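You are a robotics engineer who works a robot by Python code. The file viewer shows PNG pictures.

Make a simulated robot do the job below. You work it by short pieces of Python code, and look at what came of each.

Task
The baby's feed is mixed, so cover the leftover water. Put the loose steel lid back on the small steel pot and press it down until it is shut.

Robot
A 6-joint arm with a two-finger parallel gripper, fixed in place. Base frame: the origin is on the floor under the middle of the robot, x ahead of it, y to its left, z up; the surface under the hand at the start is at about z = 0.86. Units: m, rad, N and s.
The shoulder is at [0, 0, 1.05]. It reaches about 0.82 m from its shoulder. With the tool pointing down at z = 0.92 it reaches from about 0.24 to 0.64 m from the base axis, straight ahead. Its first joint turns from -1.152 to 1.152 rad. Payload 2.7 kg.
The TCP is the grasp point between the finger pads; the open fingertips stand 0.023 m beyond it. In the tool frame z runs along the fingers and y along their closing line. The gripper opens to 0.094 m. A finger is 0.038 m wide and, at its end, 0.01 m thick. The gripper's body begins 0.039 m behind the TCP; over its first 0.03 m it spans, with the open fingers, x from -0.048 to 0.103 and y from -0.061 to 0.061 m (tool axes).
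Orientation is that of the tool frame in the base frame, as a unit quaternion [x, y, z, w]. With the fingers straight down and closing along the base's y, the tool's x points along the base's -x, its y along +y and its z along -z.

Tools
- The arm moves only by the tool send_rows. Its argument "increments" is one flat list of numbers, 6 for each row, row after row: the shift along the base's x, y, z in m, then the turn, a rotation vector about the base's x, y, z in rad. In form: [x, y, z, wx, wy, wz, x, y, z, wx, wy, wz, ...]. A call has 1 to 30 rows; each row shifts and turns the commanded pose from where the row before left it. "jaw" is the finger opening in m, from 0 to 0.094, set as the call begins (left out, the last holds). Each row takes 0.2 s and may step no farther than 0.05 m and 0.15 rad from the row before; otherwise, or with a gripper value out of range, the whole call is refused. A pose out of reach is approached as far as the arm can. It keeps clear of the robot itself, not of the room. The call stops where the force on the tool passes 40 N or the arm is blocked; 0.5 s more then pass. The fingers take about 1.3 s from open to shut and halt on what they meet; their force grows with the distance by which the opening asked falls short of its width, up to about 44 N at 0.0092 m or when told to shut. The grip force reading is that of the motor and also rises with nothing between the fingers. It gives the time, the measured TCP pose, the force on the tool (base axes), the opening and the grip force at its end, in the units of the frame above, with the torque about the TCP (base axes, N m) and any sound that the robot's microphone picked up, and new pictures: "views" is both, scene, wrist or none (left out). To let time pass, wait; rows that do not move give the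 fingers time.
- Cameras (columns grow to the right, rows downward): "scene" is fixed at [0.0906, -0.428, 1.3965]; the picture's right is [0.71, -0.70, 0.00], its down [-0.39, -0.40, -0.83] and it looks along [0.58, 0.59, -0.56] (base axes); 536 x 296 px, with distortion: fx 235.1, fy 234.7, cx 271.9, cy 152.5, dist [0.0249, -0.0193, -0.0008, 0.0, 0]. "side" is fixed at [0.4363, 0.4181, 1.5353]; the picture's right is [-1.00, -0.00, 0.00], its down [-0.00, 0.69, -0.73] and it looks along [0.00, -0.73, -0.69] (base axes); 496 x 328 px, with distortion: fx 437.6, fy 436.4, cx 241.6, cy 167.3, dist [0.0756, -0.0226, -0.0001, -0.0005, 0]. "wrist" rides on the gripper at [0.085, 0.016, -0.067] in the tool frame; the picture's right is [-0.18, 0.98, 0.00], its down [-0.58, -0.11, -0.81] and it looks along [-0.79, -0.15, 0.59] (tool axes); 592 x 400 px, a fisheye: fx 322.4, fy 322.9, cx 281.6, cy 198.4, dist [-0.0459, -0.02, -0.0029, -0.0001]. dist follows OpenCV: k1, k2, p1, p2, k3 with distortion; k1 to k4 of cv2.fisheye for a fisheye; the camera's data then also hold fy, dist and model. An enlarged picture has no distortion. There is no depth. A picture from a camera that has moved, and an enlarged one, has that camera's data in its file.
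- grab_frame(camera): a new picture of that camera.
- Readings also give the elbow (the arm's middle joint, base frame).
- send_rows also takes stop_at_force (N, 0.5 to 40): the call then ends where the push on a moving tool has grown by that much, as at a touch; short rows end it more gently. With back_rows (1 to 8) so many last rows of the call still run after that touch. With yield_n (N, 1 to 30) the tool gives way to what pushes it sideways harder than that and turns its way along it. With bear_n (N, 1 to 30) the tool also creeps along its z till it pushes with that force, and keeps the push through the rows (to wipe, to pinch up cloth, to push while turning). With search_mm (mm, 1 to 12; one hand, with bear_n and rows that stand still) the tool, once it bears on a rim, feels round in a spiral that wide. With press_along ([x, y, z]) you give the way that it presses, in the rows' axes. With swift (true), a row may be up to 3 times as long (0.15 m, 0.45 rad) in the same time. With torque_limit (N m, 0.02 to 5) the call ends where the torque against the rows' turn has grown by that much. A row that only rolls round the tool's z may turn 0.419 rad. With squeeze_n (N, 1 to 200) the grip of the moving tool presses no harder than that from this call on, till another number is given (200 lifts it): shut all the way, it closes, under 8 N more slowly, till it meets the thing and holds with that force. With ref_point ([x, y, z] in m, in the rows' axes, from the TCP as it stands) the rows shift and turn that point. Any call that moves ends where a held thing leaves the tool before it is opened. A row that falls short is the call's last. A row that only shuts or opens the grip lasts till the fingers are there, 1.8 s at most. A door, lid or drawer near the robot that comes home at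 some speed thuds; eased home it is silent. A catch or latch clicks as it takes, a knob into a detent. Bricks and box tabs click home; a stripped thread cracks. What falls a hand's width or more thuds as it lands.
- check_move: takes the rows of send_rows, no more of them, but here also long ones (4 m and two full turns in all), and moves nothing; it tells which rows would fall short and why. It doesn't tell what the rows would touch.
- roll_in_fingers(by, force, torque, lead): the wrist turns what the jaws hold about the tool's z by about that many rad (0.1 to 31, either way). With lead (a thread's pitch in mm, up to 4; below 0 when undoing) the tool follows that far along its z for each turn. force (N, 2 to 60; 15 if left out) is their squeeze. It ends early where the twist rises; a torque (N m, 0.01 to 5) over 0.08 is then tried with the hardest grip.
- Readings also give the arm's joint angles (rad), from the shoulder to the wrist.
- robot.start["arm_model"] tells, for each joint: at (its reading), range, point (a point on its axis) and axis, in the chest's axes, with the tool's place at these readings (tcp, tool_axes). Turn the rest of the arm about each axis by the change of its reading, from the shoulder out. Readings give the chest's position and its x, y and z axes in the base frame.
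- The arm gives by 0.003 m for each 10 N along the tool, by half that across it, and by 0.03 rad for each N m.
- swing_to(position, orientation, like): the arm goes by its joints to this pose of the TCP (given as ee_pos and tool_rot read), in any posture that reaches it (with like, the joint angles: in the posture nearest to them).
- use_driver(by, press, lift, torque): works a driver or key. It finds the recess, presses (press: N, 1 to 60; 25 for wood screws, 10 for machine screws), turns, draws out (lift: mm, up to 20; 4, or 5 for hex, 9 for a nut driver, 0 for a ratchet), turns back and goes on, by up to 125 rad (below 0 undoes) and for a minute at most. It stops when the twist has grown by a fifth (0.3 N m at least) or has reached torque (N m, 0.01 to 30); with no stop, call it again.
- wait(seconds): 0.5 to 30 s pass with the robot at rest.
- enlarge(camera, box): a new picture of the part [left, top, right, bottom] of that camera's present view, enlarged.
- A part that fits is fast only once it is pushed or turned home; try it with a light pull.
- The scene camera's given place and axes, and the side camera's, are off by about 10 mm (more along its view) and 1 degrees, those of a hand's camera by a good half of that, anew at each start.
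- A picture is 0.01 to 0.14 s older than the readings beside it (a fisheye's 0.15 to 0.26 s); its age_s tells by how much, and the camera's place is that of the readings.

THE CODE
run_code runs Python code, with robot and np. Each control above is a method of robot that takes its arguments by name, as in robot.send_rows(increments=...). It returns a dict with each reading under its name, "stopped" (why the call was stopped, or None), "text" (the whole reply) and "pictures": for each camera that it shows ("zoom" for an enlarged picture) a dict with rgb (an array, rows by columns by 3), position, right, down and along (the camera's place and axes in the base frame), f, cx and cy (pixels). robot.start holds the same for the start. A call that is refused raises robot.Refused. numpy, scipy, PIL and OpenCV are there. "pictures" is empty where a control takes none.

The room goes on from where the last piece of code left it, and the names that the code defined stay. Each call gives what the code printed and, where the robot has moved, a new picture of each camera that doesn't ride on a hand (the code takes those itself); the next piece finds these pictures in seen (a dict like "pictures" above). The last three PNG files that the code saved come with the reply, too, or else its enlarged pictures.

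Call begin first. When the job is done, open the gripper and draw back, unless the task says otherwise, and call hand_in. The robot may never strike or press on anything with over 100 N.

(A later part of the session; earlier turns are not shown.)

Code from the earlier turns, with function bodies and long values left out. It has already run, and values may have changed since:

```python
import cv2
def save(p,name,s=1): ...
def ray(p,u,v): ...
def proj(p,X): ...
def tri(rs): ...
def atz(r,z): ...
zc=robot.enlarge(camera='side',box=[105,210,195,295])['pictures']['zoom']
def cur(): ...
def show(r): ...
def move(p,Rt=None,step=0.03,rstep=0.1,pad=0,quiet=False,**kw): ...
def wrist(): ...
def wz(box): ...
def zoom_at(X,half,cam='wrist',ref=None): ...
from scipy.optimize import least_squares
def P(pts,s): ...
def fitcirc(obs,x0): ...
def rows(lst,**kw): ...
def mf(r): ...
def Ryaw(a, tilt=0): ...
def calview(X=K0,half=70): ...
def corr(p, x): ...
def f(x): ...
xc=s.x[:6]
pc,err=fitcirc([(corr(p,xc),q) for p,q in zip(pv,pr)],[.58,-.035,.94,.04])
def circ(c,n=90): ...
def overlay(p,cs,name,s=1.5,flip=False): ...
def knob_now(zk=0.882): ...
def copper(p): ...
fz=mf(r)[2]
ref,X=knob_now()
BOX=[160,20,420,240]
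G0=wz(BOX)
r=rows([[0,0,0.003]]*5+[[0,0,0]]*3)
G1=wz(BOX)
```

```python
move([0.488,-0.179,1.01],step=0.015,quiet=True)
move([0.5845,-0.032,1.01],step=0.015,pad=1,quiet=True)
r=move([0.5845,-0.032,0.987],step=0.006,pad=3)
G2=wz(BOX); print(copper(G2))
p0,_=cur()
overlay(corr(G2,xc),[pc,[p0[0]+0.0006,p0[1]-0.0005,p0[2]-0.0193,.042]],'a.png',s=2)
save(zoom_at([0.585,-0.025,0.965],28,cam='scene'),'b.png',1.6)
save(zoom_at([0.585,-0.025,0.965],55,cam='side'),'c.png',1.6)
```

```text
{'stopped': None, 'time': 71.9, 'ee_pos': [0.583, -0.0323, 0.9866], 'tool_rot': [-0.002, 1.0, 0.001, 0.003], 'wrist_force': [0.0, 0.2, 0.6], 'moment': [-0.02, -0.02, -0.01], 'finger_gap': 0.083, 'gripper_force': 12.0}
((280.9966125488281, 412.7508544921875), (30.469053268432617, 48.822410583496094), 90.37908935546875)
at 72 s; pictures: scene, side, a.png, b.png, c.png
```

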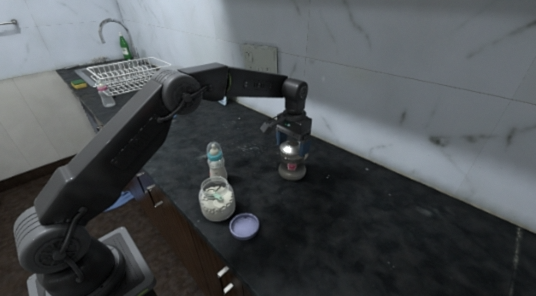

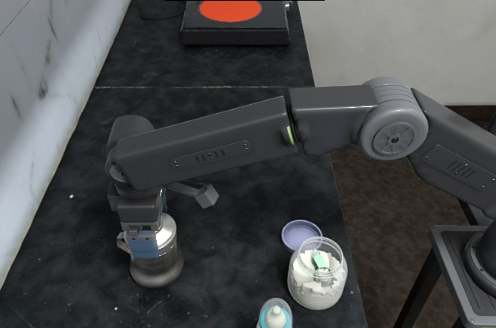

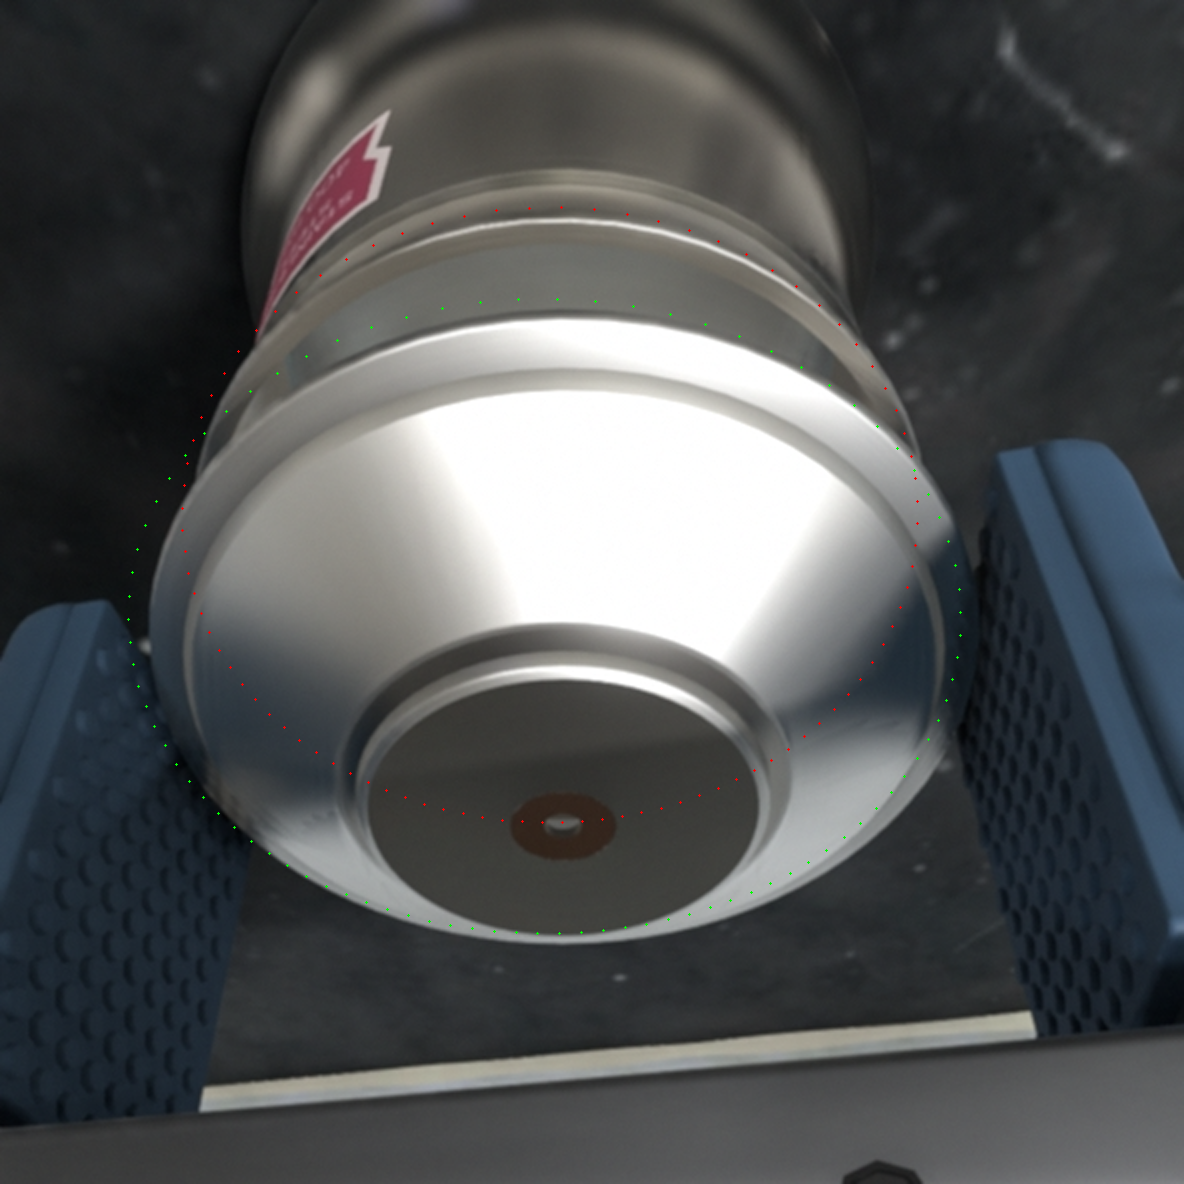

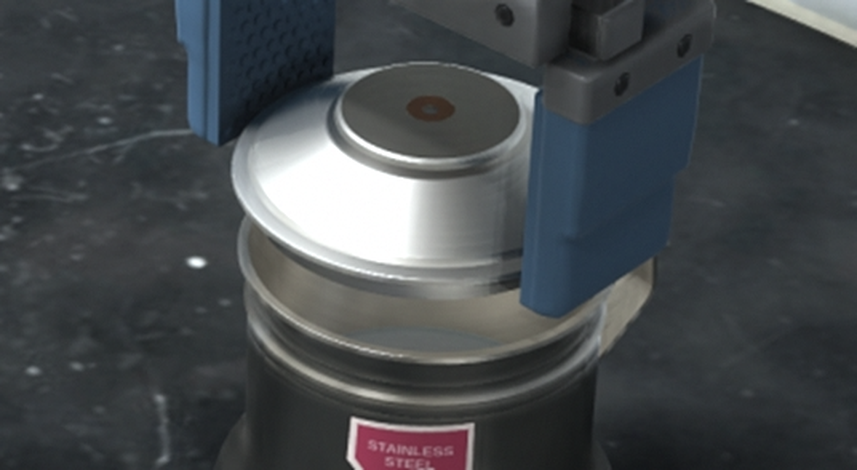

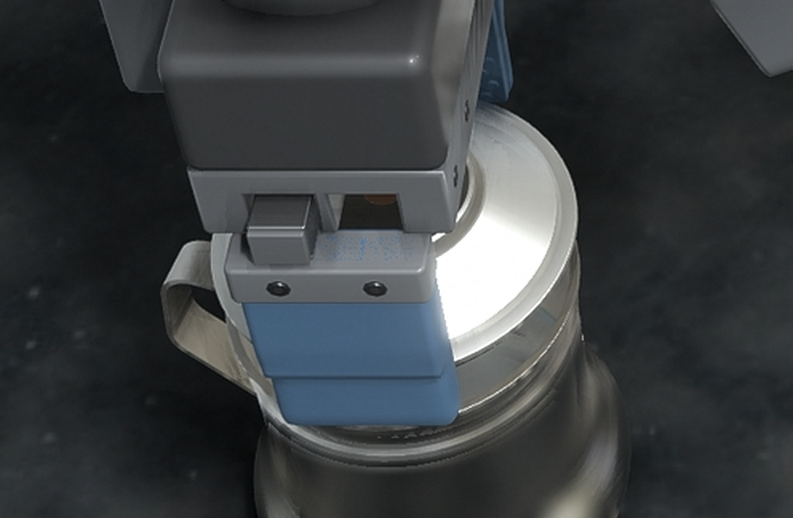

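```python
def refine(p,c,band=8,sign=None,ang=None,n=180):
    # strongest outward edge near the projected circle
    g=cv2.GaussianBlur(p['rgb'].astype(np.float32).mean(2),(0,0),0.8)
    from scipy.ndimage import map_coordinates
    pts=proj(p,circ(c,n)); cen=pts.mean(0); out=[]
    for i in range(n):
        a=np.degrees(2*np.pi*i/n)
        if ang is not None and not any(lo<=a<=hi for lo,hi in ang): continue
        t=pts[(i+1)%n]-pts[i-1]; nn=np.array([t[1],-t[0]]); nn/=np.linalg.norm(nn)
        if nn@(pts[i]-cen)<0: nn=-nn
        s=np.arange(-band,band+.01,0.25); q=pts[i]+s[:,None]*nn
        v=map_coordinates(g,[q[:,1],q[:,0]],order=1); d=-np.gradient(v)
        out.append(q[np.argmax(d)])
    return np.array(out)
def fit_r(p,pts,r,x0,z=None):
    def f(x):
        zz=x[2] if z is None else z
        X=np.array([atz(ray(p,*q),zz) for q in pts]); 
        return np.hypot(X[:,0]-x[0],X[:,1]-x[1])-(r if z is None else x[2])
    s=least_squares(f,[x0[0],x0[1],x0[2] if z is None else r],loss='soft_l1',f_scale=0.0002,x_scale=0.01)
    return s.x,np.median(np.abs(s.fun))
Gc=corr(G2,xc)
lp=P([(150,610),(565,316),(560,943),(300,395),(830,386),(200,479),(930,482)],2)
x,_=fit_r(Gc,lp,0.042,[.585,-.032,.968]); print(x)
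e=refine(Gc,[*x,0.042],band=4); lx,err=fit_r(Gc,e,0.042,x); print('lid',lx,err)
pp=P([(565,217),(197,472),(250,352),(300,305),(400,251),(700,238),(800,287),(870,357),(917,450)],2)
x,_=fit_r(Gc,pp,0.0415,pc[:3]); print(x)
e2=refine(Gc,[*x,0.0415],band=3,ang=[(105,250)]); px,err=fit_r(Gc,e2,0.0415,x); print('pot',px,err)
print('pot z fixed',fit_r(Gc,e2,0.0415,x,z=0.947))
overlay(Gc,[[*px,0.0415],[*lx,0.042]],'a.png',s=2)
SZ=zoom_at([0.57,-0.025,0.965],42,cam='side'); save(SZ,'b.png',2)
```

```text
[ 0.58486814 -0.03109857  0.96822423]
lid [ 0.58492989 -0.03112631  0.96821728] 9.467202091441654e-05
[ 0.58603874 -0.03166814  0.94750664]
pot [ 0.58559291 -0.03160071  0.94879769] 6.669507998502411e-05
pot z fixed (array([ 0.58702471, -0.03184906,  0.04217294]), np.float64(6.839625503100855e-05))
at 72 s; pictures: a.png, b.png
```

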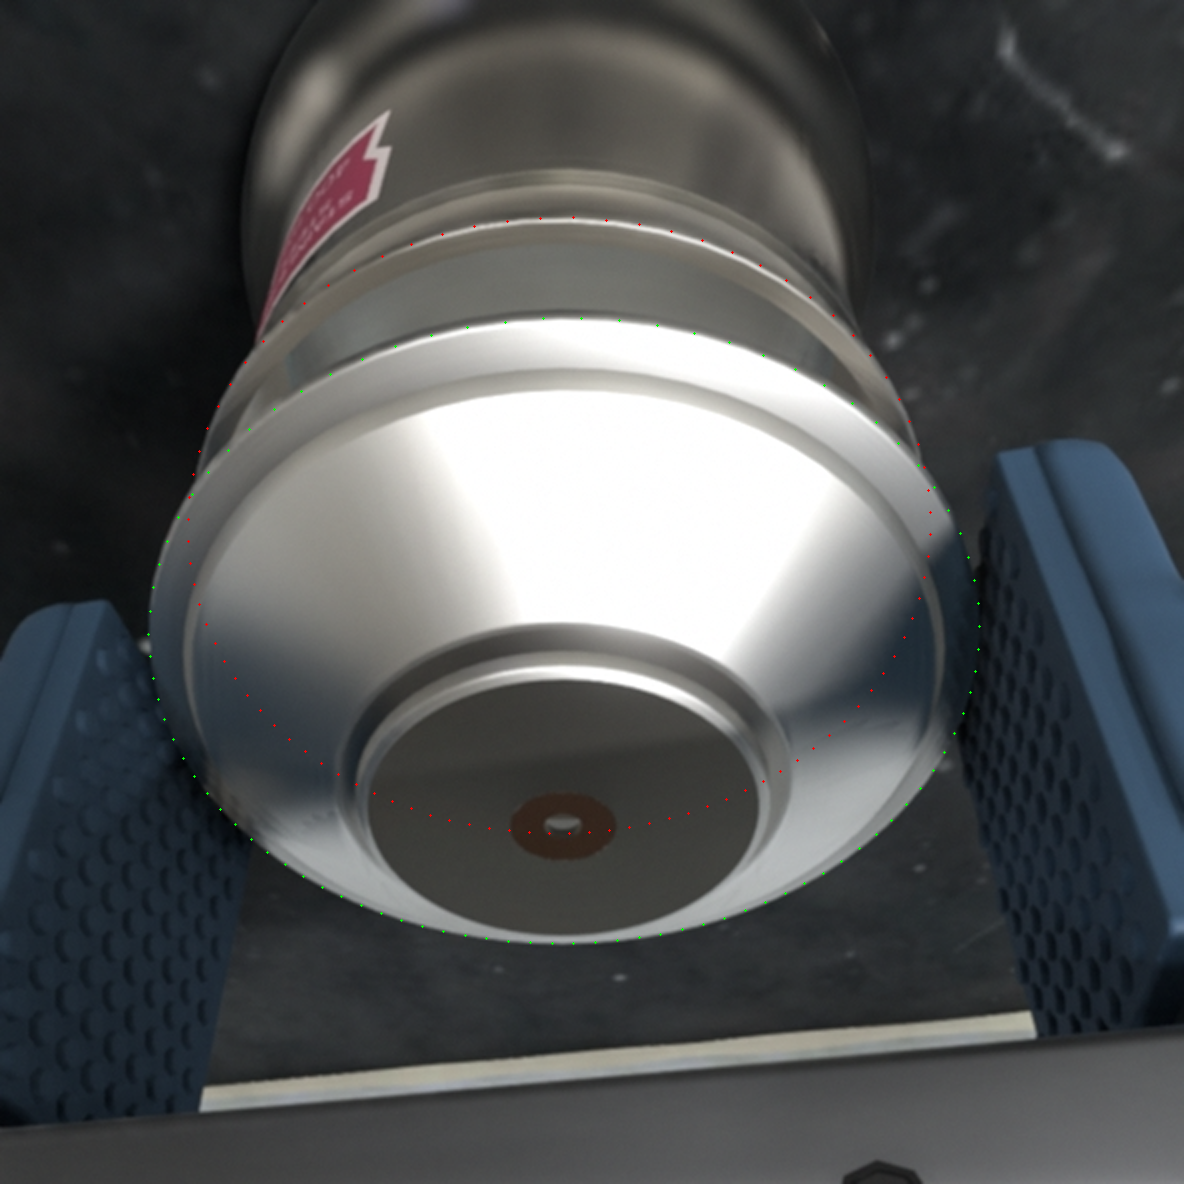

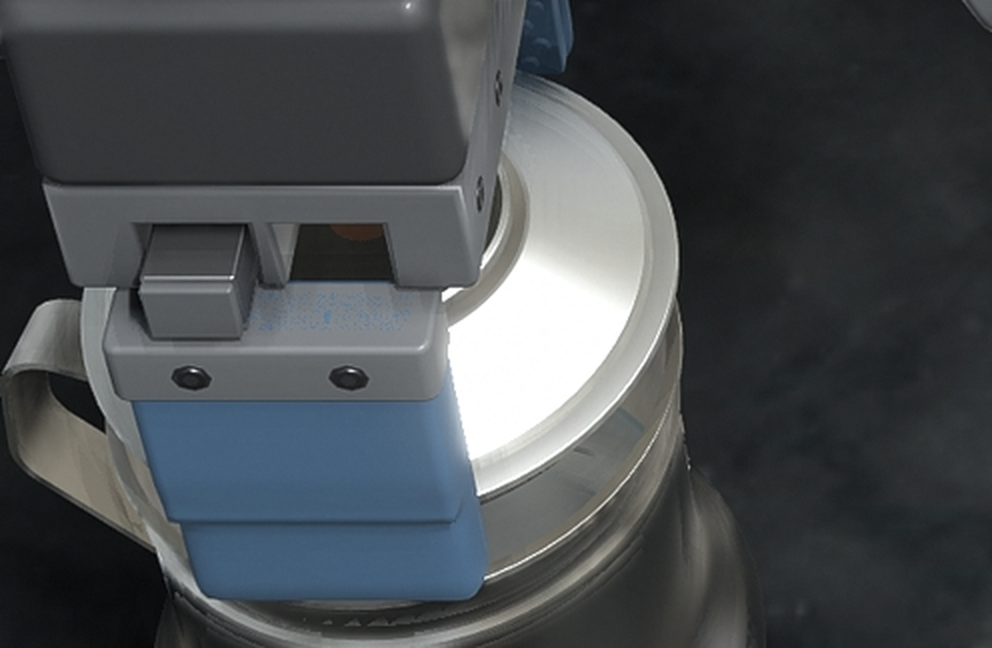

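```python
pz=P([(250,207),(555,168),(425,53),(380,297),(300,96),(510,243),(510,83),(290,269)],1.6)
x,er=fit_r(zc,pz,0.0415,[.585,-.02,.955]); print('pot in side cam',x,er)
for zz in (0.955,0.96):
    xp,er=fit_r(zc,pz,0.0415,[.585,-.02,.955],z=zz)
    lz=P([(680,248),(80,312),(560,78),(640,139),(650,356),(600,419),(500,487),(108,430)],2)
    xl,er2=fit_r(SZ,lz,0.042,[.585,-.02,.975],z=zz+0.020)
    print(zz,xp,xl,xl-xp,er,er2)
```

```text
pot in side cam [ 0.59031009 -0.03754149  0.94102859] 0.0002442471019359557
0.955 [ 0.58670146 -0.02682994  0.04051366] [ 0.58555922 -0.02685674  0.04181504] [-1.14224336e-03 -2.67999155e-05  1.30137815e-03] 0.00022613954040965126 6.654853983069711e-05
0.96 [ 0.58540537 -0.02299528  0.04016484] [ 0.58422583 -0.02288576  0.04144079] [-0.00117954  0.00010952  0.00127595] 0.00022519193983014038 6.61844537539931e-05
at 72 s; pictures: none, as the robot has not moved
```

```python
r=rows([[0.001,-0.0004,-0.003],[0,0,-0.003],[0,0,-0.003],[0,0,0],[0,0,0],[0,0,0]]); show(r); print(mf(r))
G3=wz(BOX); print(copper(G3)); Gc=corr(G3,xc)
x,_=fit_r(Gc,lp,0.042,[.585,-.032,.96])
e=refine(Gc,[*x,0.042],band=4); lx,err=fit_r(Gc,e,0.042,x); print('lid',lx,err)
x=np.array([lx[0],lx[1],lx[2]-0.0105])
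e2=refine(Gc,[*x,0.0415],band=6,ang=[(125,230)]); px,err=fit_r(Gc,e2,0.0415,x); print('pot',px,err)
overlay(Gc,[[*px,0.0415],[*lx,0.042]],'a.png',s=2)
save(zoom_at([0.585,-0.025,0.96],28,cam='scene'),'b.png',1.6)
SZ=zoom_at([0.57,-0.025,0.96],42,cam='side'); save(SZ,'c.png',2)
```

```text
{'stopped': None, 'time': 73.2, 'ee_pos': [0.5847, -0.0323, 0.9786], 'tool_rot': [-0.002, 1.0, 0.001, 0.003], 'wrist_force': [-0.3, 0.5, -0.5], 'moment': [0.02, -0.02, -0.01], 'finger_gap': 0.083, 'gripper_force': 12.2}
[0.18, 0.09, -0.24]
((281.074951171875, 412.80682373046875), (30.522066116333008, 48.73866271972656), 90.24148559570312)
lid [ 0.58690562 -0.03258342  0.95828972] 0.00010414938647764979
pot [ 0.58756316 -0.0324615   0.94461784] 0.0001899900581751185
at 73 s; pictures: scene, side, a.png, b.png, c.png
```

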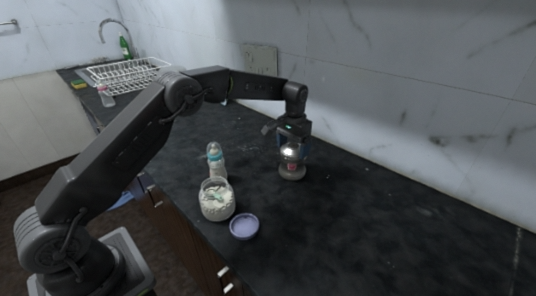

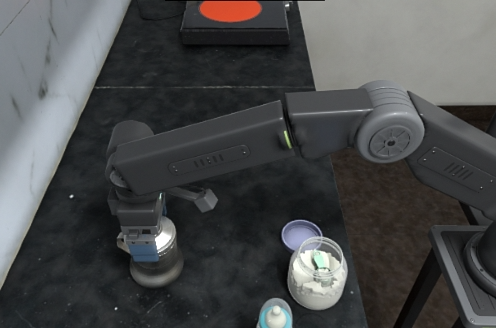

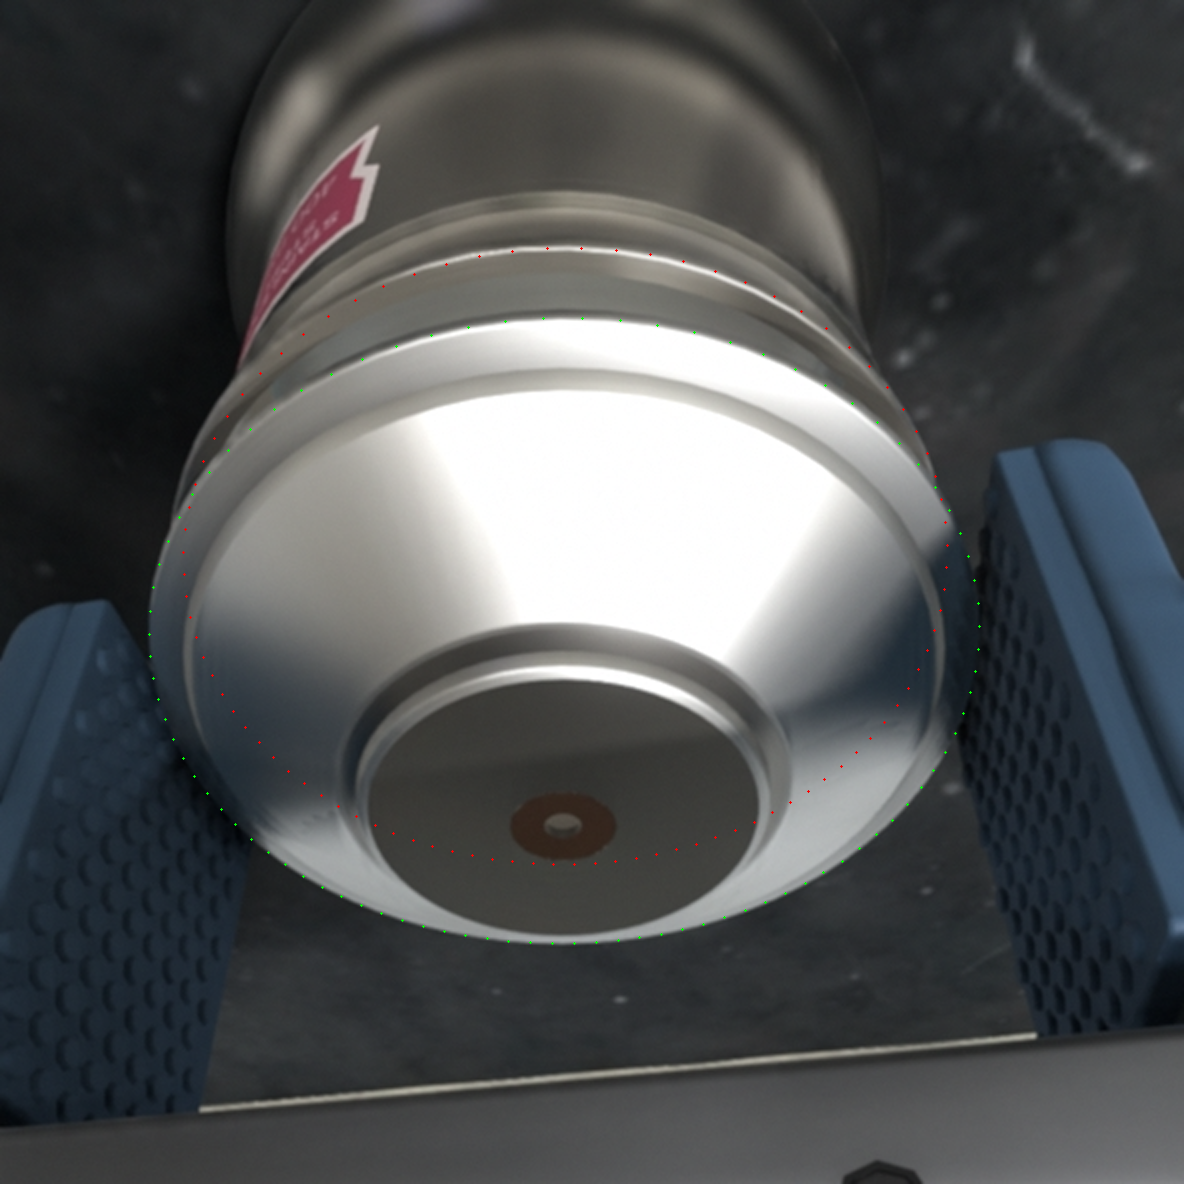

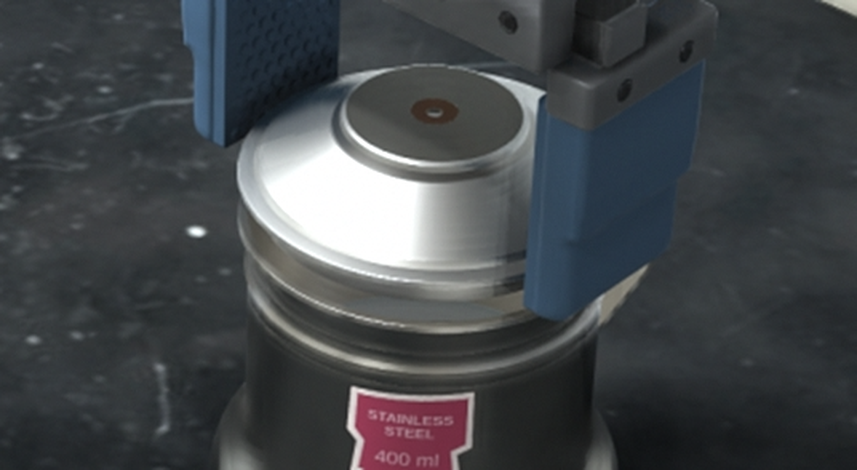

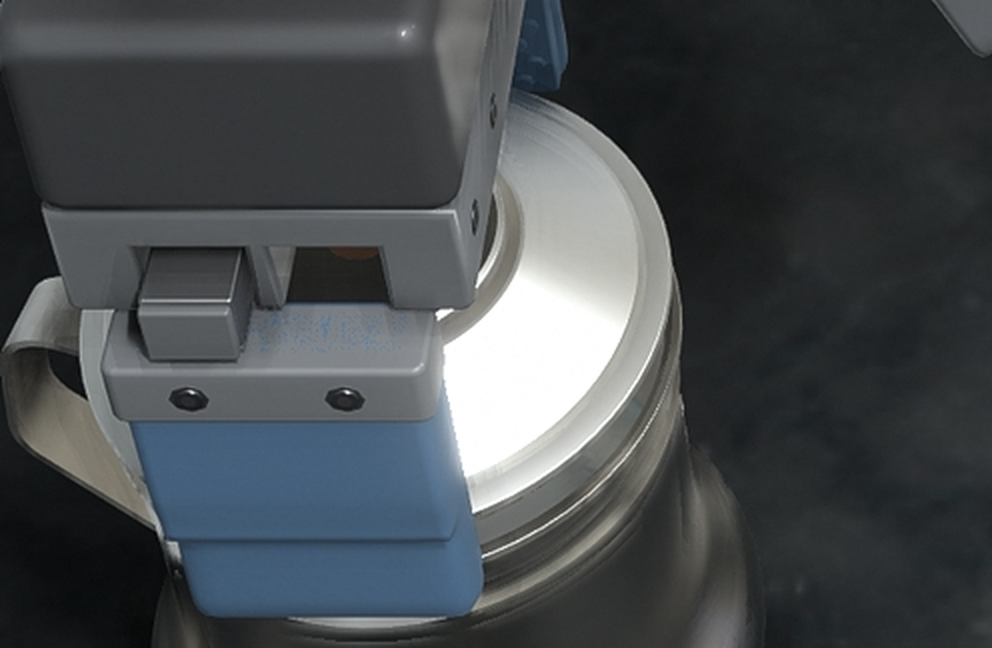

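```python
lz=P([(672,272),(80,330),(560,103),(640,170),(650,360),(600,430),(500,505),(108,445)],2)
xl,er2=fit_r(SZ,lz,0.042,[.585,-.02,.975],z=0.955+0.0115); print(xl,er2,'pot was [0.5867,-0.0268]')
pp=P([(565,246),(174,512),(210,418),(300,326),(700,264),(800,308),(900,402),(934,480)],2)
print(fit_r(Gc,pp,0.0415,pc[:3]),lx)
```

```text
[ 0.58704262 -0.02592228  0.04143815] 0.00017264484702761776 pot was [0.5867,-0.0268]
(array([ 0.58616036, -0.03291894,  0.94684944]), np.float64(0.00011575509263477696)) [ 0.58690562 -0.03258342  0.95828972]
at 73 s; pictures: none, as the robot has not moved
```

```python
Z4=[[0,0,0]]*4
r=rows([[-0.0003,-0.0003,-0.002]]+Z4); print(r['ee_pos'],mf(r))
dz=0
for i in range(12):
    r=rows([[0,0,-0.001]]+Z4); dz+=1
    print(dz,r['ee_pos'],mf(r),r['moment'],r['finger_gap'],r['stopped'],[l for l in r['text'].split('\n') if 'sound' in l or 'click' in l])
    if np.linalg.norm(mf(r))>3.0: break
G4=wz(BOX); print(copper(G4)); save(G4,'a.png',2)
save(zoom_at([0.585,-0.025,0.96],28,cam='scene'),'b.png',1.6)
SZ=zoom_at([0.57,-0.025,0.96],42,cam='side'); save(SZ,'c.png',2)
```

```text
[0.5839, -0.0319, 0.976] [-0.05, 0.1, -0.46]
1 [0.5849, -0.0325, 0.9746] [0.04, 0.02, -0.5] [0.0, -0.02, -0.02] 0.083 None []
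2 [0.5843, -0.032, 0.9726] [-0.32, 0.25, -0.57] [0.0, 0.01, 0.02] 0.083 None []
3 [0.584, -0.0324, 0.9719] [0.04, -0.19, -0.25] [0.0, 0.04, 0.0] 0.083 None []
4 [0.5848, -0.0334, 0.9717] [-0.03, 0.15, -0.65] [0.03, 0.05, 0.0] 0.083 None []
5 [0.5848, -0.0334, 0.9718] [-0.14, -0.18, -0.47] [-0.02, 0.0, -0.01] 0.083 None []
6 [0.5856, -0.0327, 0.9696] [0.24, -0.44, -0.48] [0.02, -0.01, -0.01] 0.083 None []
7 [0.5852, -0.0338, 0.9691] [0.21, -0.01, -0.21] [0.04, -0.01, 0.03] 0.083 None []
8 [0.584, -0.0349, 0.9679] [0.11, 0.08, -0.25] [0.02, 0.04, -0.01] 0.083 None []
9 [0.584, -0.0349, 0.9679] [-0.36, 0.27, 2.2] [0.02, -0.02, -0.02] 0.083 None []
10 [0.584, -0.0349, 0.9679] [-0.67, 0.38, 4.09] [0.02, 0.01, 0.06] 0.083 None []
((280.97491455078125, 412.82379150390625), (30.55337905883789, 48.87019729614258), 90.31251525878906)
at 85 s; pictures: scene, side, a.png, b.png, c.png
```

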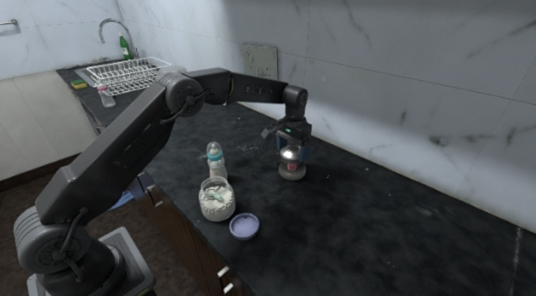

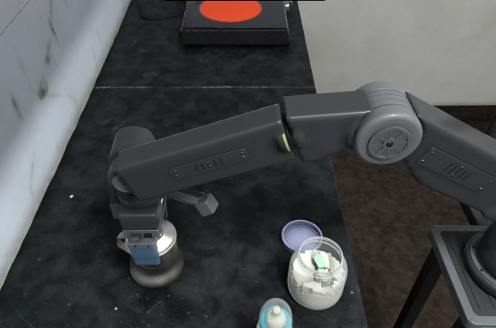

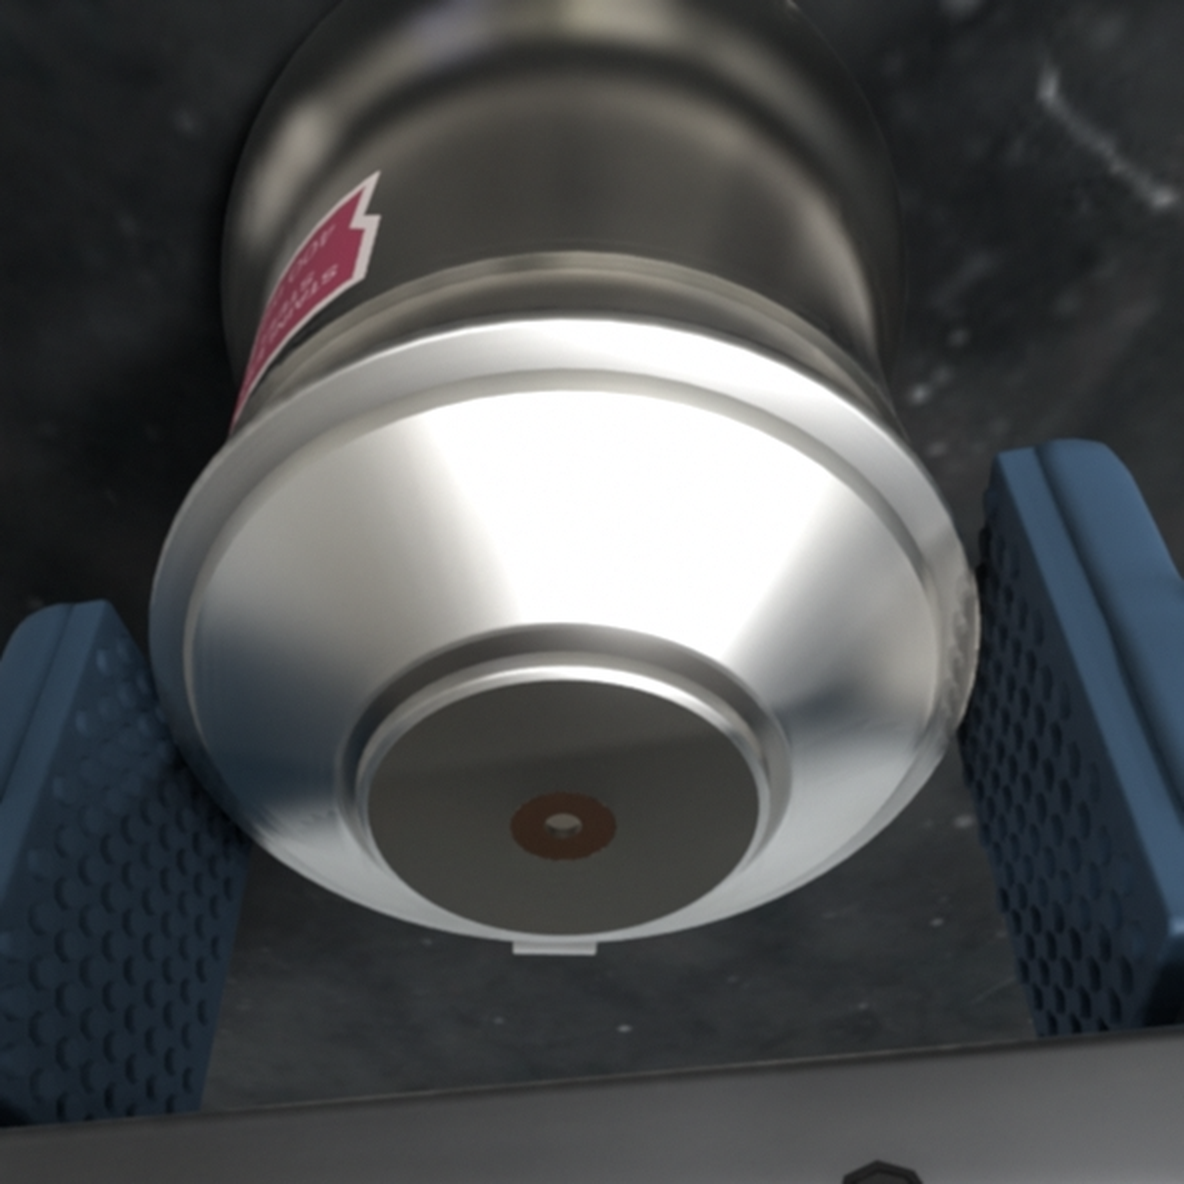

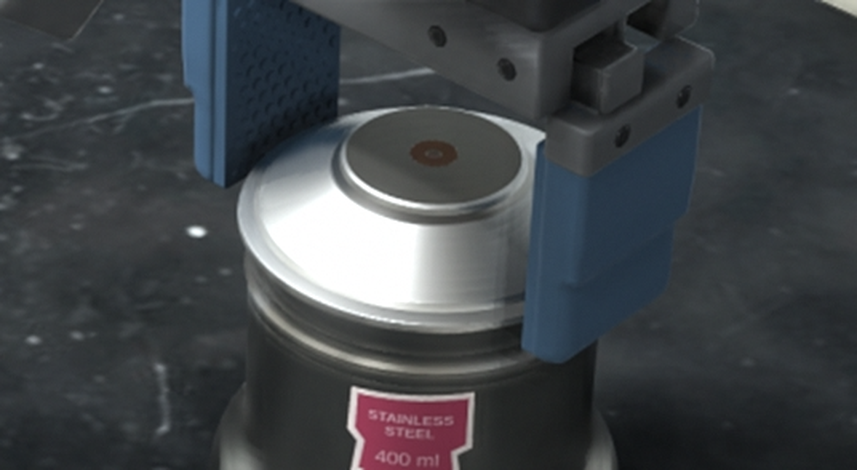

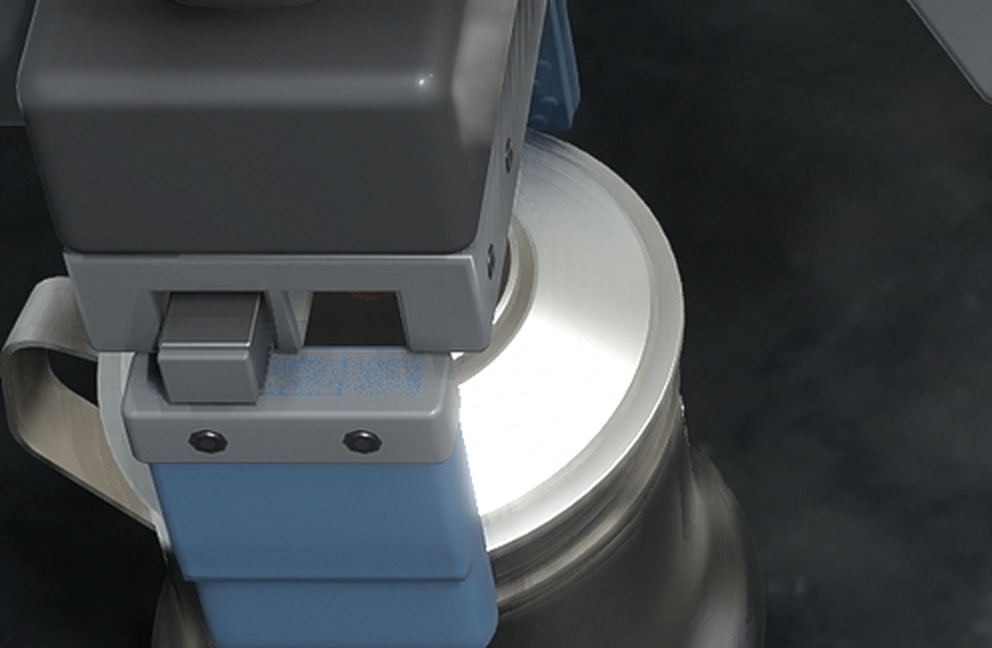

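```python
r=rows([[0,0,0.0008]]+[[0,0,0]]*2); print(mf(r))
r=rows([[0,0,0]]*5,jaw=0.094); print(r['text'])
r=rows([[0,0,0.005]]*3+[[0,0,0.01]]*3+[[0,0,0]]*2); show(r)
B_scene=zoom_at([0.585,-0.025,0.955],24,cam='scene'); save(B_scene,'b.png',1.8)
B_side=zoom_at([0.585,-0.025,0.95],45,cam='side'); save(B_side,'c.png',2)
Wl=zoom_at([0.585,-0.0326,0.955],110); save(Wl,'a.png',1.6)
e=copper(Wl); print(e, atz(ray(corr(Wl,xc),*e[0]),0.9635))
```

```text
[0.1, 0.25, 2.77]
time: 87.6
ee_pos: [0.5863, -0.0329, 0.9672]
tool_rot: [-0.002, 1.0, 0.001, 0.004]
wrist_force: [0.0, 0.3, -0.2]
mean force: [-0.24, -0.08, 0.78]
moment: [0.0, -0.01, 0.03]
finger_gap: 0.0941
gripper_force: 0.1
joint angles: [-0.026, 0.923, 0.0, 0.993, 0.002, 1.222, 0.021]
elbow: [0.2723, 0.006, 1.2193]
joints allow a turn about the tool's z of: [2.967, -2.967]
chest position: [-0.0001, -0.0008, 1.0503]
chest axes: [[1.0, 0.0, 0.0], [0.0, 1.0, 0.0], [0.0, 0.0, 1.0]]
heard: snap
{'stopped': None, 'time': 89.3, 'ee_pos': [0.5841, -0.0318, 1.0125], 'tool_rot': [-0.002, 1.0, 0.001, 0.004], 'wrist_force': [0.4, 0.6, -0.6], 'moment': [-0.03, 0.02, 0.01], 'finger_gap': 0.0941, 'gripper_force': 0.0}
((307.4176940917969, 347.9923400878906), (44.12208938598633, 52.86949920654297), 89.1039047241211) [ 0.58591585 -0.03299133  0.9635    ]
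at 89 s; pictures: scene, side, b.png, c.png, a.png
```

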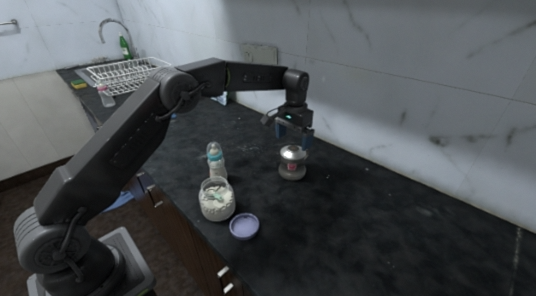

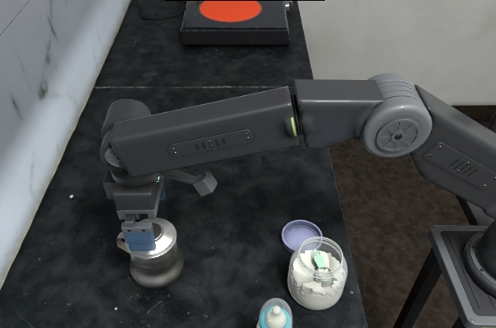

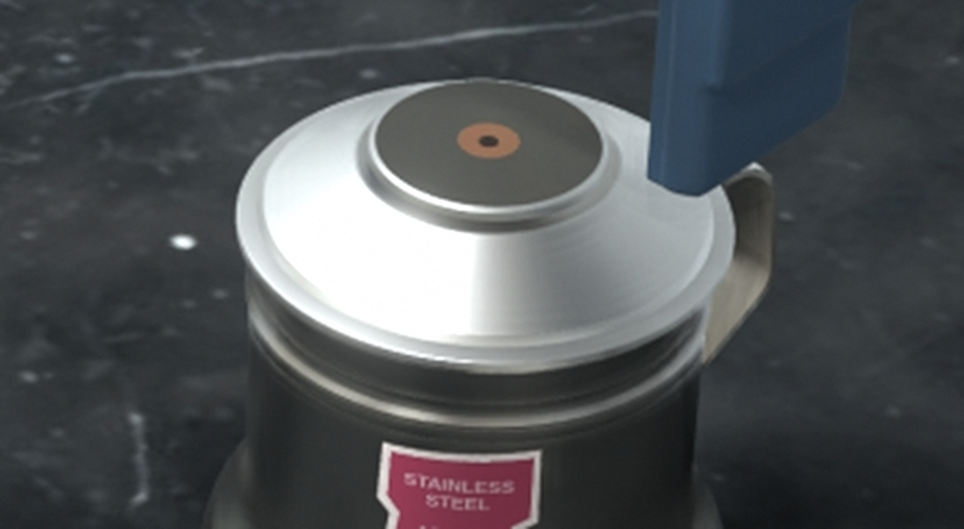

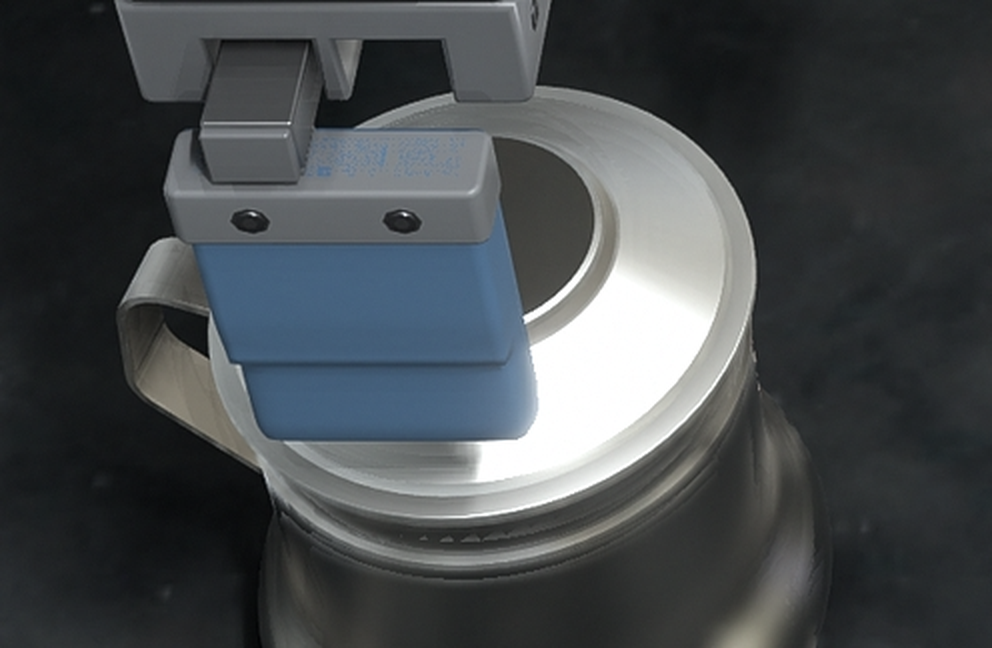

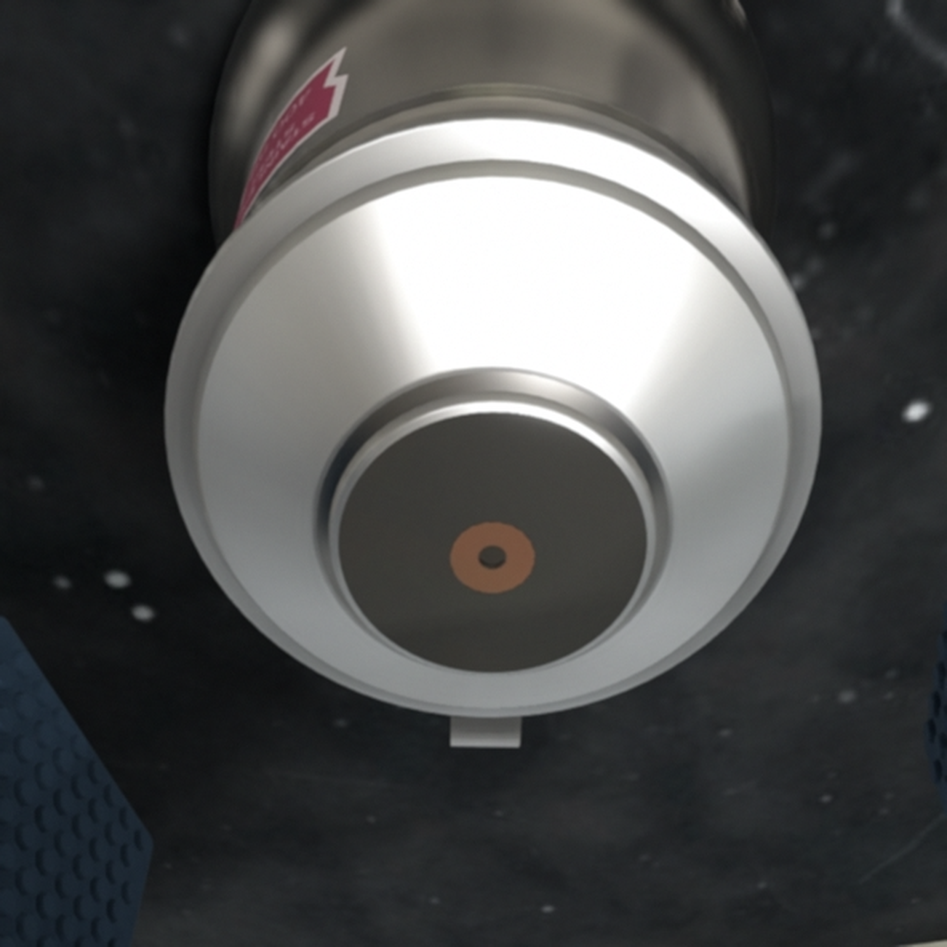

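```python
def heard(r): return [l for l in r['text'].split('\n') if 'heard' in l]
r=rows([[0.0005,-0.0003,0]]+[[0,0,0]]*8,jaw=0.0,squeeze_n=10); show(r); print(heard(r))
r=rows([[0,0,-0.006]]*3+[[0,0,0]]*3); print(r['ee_pos'],mf(r),heard(r))
r=rows([[0,0,-0.001]]*16,stop_at_force=3); print(r['ee_pos'],r['stopped'],r['wrist_force'],heard(r))
save(wrist(),'a.png',1.5)
for i in range(14):
    r=rows([[0,0,-0.001]]+Z4)
    print(i,r['ee_pos'],mf(r),r['moment'],r['stopped'],heard(r))
    if mf(r) is None or np.linalg.norm(mf(r))>24: break
save(zoom_at([0.585,-0.025,0.955],24,cam='scene'),'b.png',1.8)
```

```text
{'stopped': None, 'time': 96.1, 'ee_pos': [0.5848, -0.033, 1.013], 'tool_rot': [-0.002, 1.0, 0.001, 0.004], 'wrist_force': [0.7, -0.3, 0.2], 'moment': [0.01, 0.03, 0.01], 'finger_gap': 0.0, 'gripper_force': 30.4}
[]
[0.5851, -0.0327, 0.9943] [-0.35, 0.12, 0.07] []
[0.5844, -0.0327, 0.9875] stopped in row 10: the force on the tool changed by as much as was asked; the commanded pose now lies on the row's line, as far along as the tool got [-0.4, 0.3, 0.2] []
0 [0.5844, -0.0327, 0.9875] [0.07, 0.19, 2.57] [0.01, 0.05, -0.03] None []
1 [0.5844, -0.0327, 0.9875] [0.17, 0.35, 4.26] [-0.04, 0.06, -0.02] None []
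2 [0.5844, -0.0327, 0.9875] [-0.2, 0.19, 5.67] [-0.05, 0.11, -0.01] None []
3 [0.5844, -0.0328, 0.9875] [-0.96, 0.66, 7.52] [0.0, 0.13, -0.04] None []
4 [0.5844, -0.0328, 0.9875] [-1.15, 0.18, 9.74] [-0.02, 0.2, 0.0] None []
5 [0.5845, -0.0328, 0.9875] [-1.17, 0.41, 10.99] [-0.01, 0.21, 0.03] None []
6 [0.5845, -0.0328, 0.9874] [-1.97, 0.62, 12.61] [0.01, 0.27, 0.03] None []
7 [0.5845, -0.0328, 0.9874] [-2.39, 0.34, 14.44] [0.01, 0.29, -0.06] None []
8 [0.5845, -0.0328, 0.9874] [-2.47, 0.48, 16.1] [0.0, 0.37, 0.02] None []
9 [0.5846, -0.0328, 0.9874] [-2.58, 0.64, 18.11] [0.03, 0.34, -0.05] None []
10 [0.5846, -0.0328, 0.9874] [-3.03, 0.87, 19.35] [0.01, 0.41, 0.0] None []
11 [0.5846, -0.0328, 0.9874] [-3.04, 0.82, 21.2] [0.05, 0.41, -0.01] None []
12 [0.5847, -0.0329, 0.9874] [-3.35, 0.72, 22.78] [0.05, 0.44, 0.02] None []
13 [0.5848, -0.0329, 0.9874] [-4.1, 1.1, 24.84] [0.05, 0.48, 0.0] None []
at 115 s; pictures: scene, side, a.png, b.png
```

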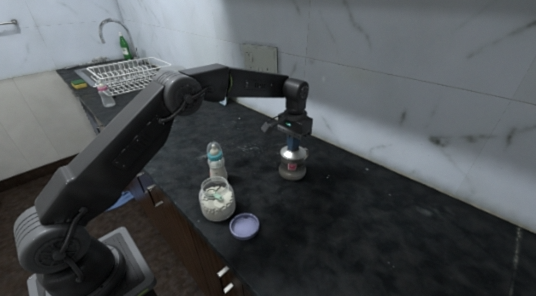

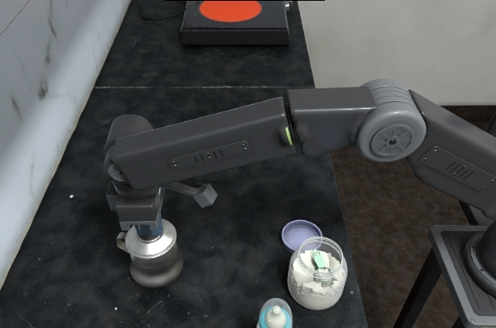

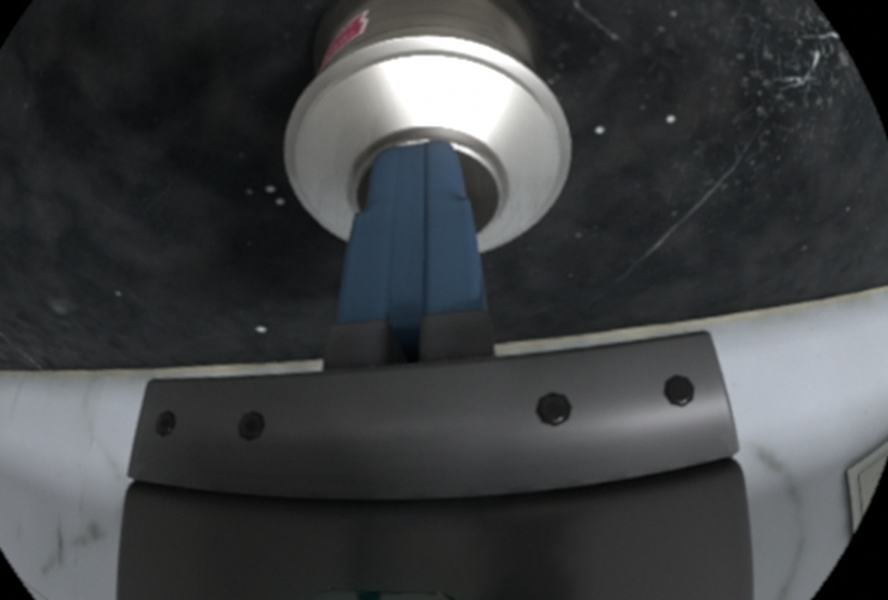

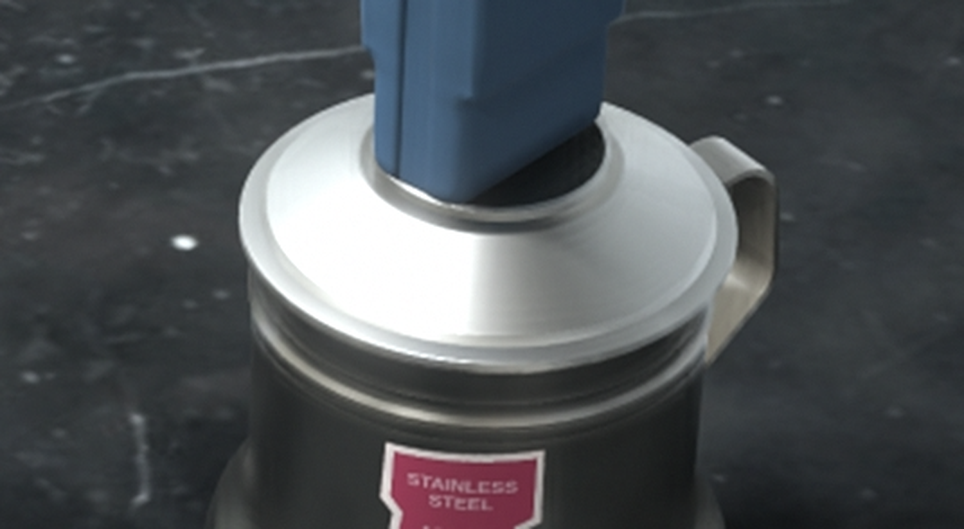

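```python
for i in range(6):
    r=rows([[-0.0002,0,-0.001]]+Z4)
    print(i,r['ee_pos'],mf(r),r['moment'],r['stopped'],heard(r))
    if mf(r) is None or np.linalg.norm(mf(r))>32: break
r=rows([[0.0002,0,0.003]]*6+[[0,0,0.005]]*2+[[0,0,0.012]]*4+[[0,0,0]]*2); show(r); print(heard(r))
r=rows([[0,0,0]]*7,jaw=0.094,squeeze_n=200); print(heard(r),r['finger_gap'])
A_scene=zoom_at([0.585,-0.025,0.955],24,cam='scene'); save(A_scene,'b.png',1.8)
A_side=zoom_at([0.585,-0.025,0.95],45,cam='side'); save(A_side,'c.png',2)
print(copper(B_scene),copper(A_scene))
```

```text
0 [0.5849, -0.0329, 0.9874] [-4.09, 0.84, 25.9] [0.04, 0.44, -0.03] None []
1 [0.5866, -0.0336, 0.9873] [-4.64, 0.75, 28.18] [0.06, 0.5, -0.03] None []
2 [0.5864, -0.0336, 0.9873] [0.02, 1.2, 29.24] [0.01, 0.52, 0.0] None []
3 [0.5864, -0.0336, 0.9873] [-0.43, 1.38, 30.57] [0.03, 0.54, -0.03] None []
4 [0.5864, -0.0337, 0.9873] [-0.68, 1.08, 32.2] [0.04, 0.57, 0.03] None []
{'stopped': None, 'time': 123.6, 'ee_pos': [0.5861, -0.0339, 1.0464], 'tool_rot': [-0.002, 1.0, 0.0, 0.003], 'wrist_force': [-0.3, 1.3, -0.5], 'moment': [0.02, -0.04, 0.0], 'finger_gap': 0.0, 'gripper_force': 30.4}
[]
[] 0.0937
((271.25054931640625, 77.791748046875), (18.122896194458008, 32.77226638793945), 92.8780288696289) ((272.3167419433594, 77.29459381103516), (17.84494400024414, 33.0640754699707), 94.087158203125)
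at 127 s; pictures: scene, side, b.png, c.png
```

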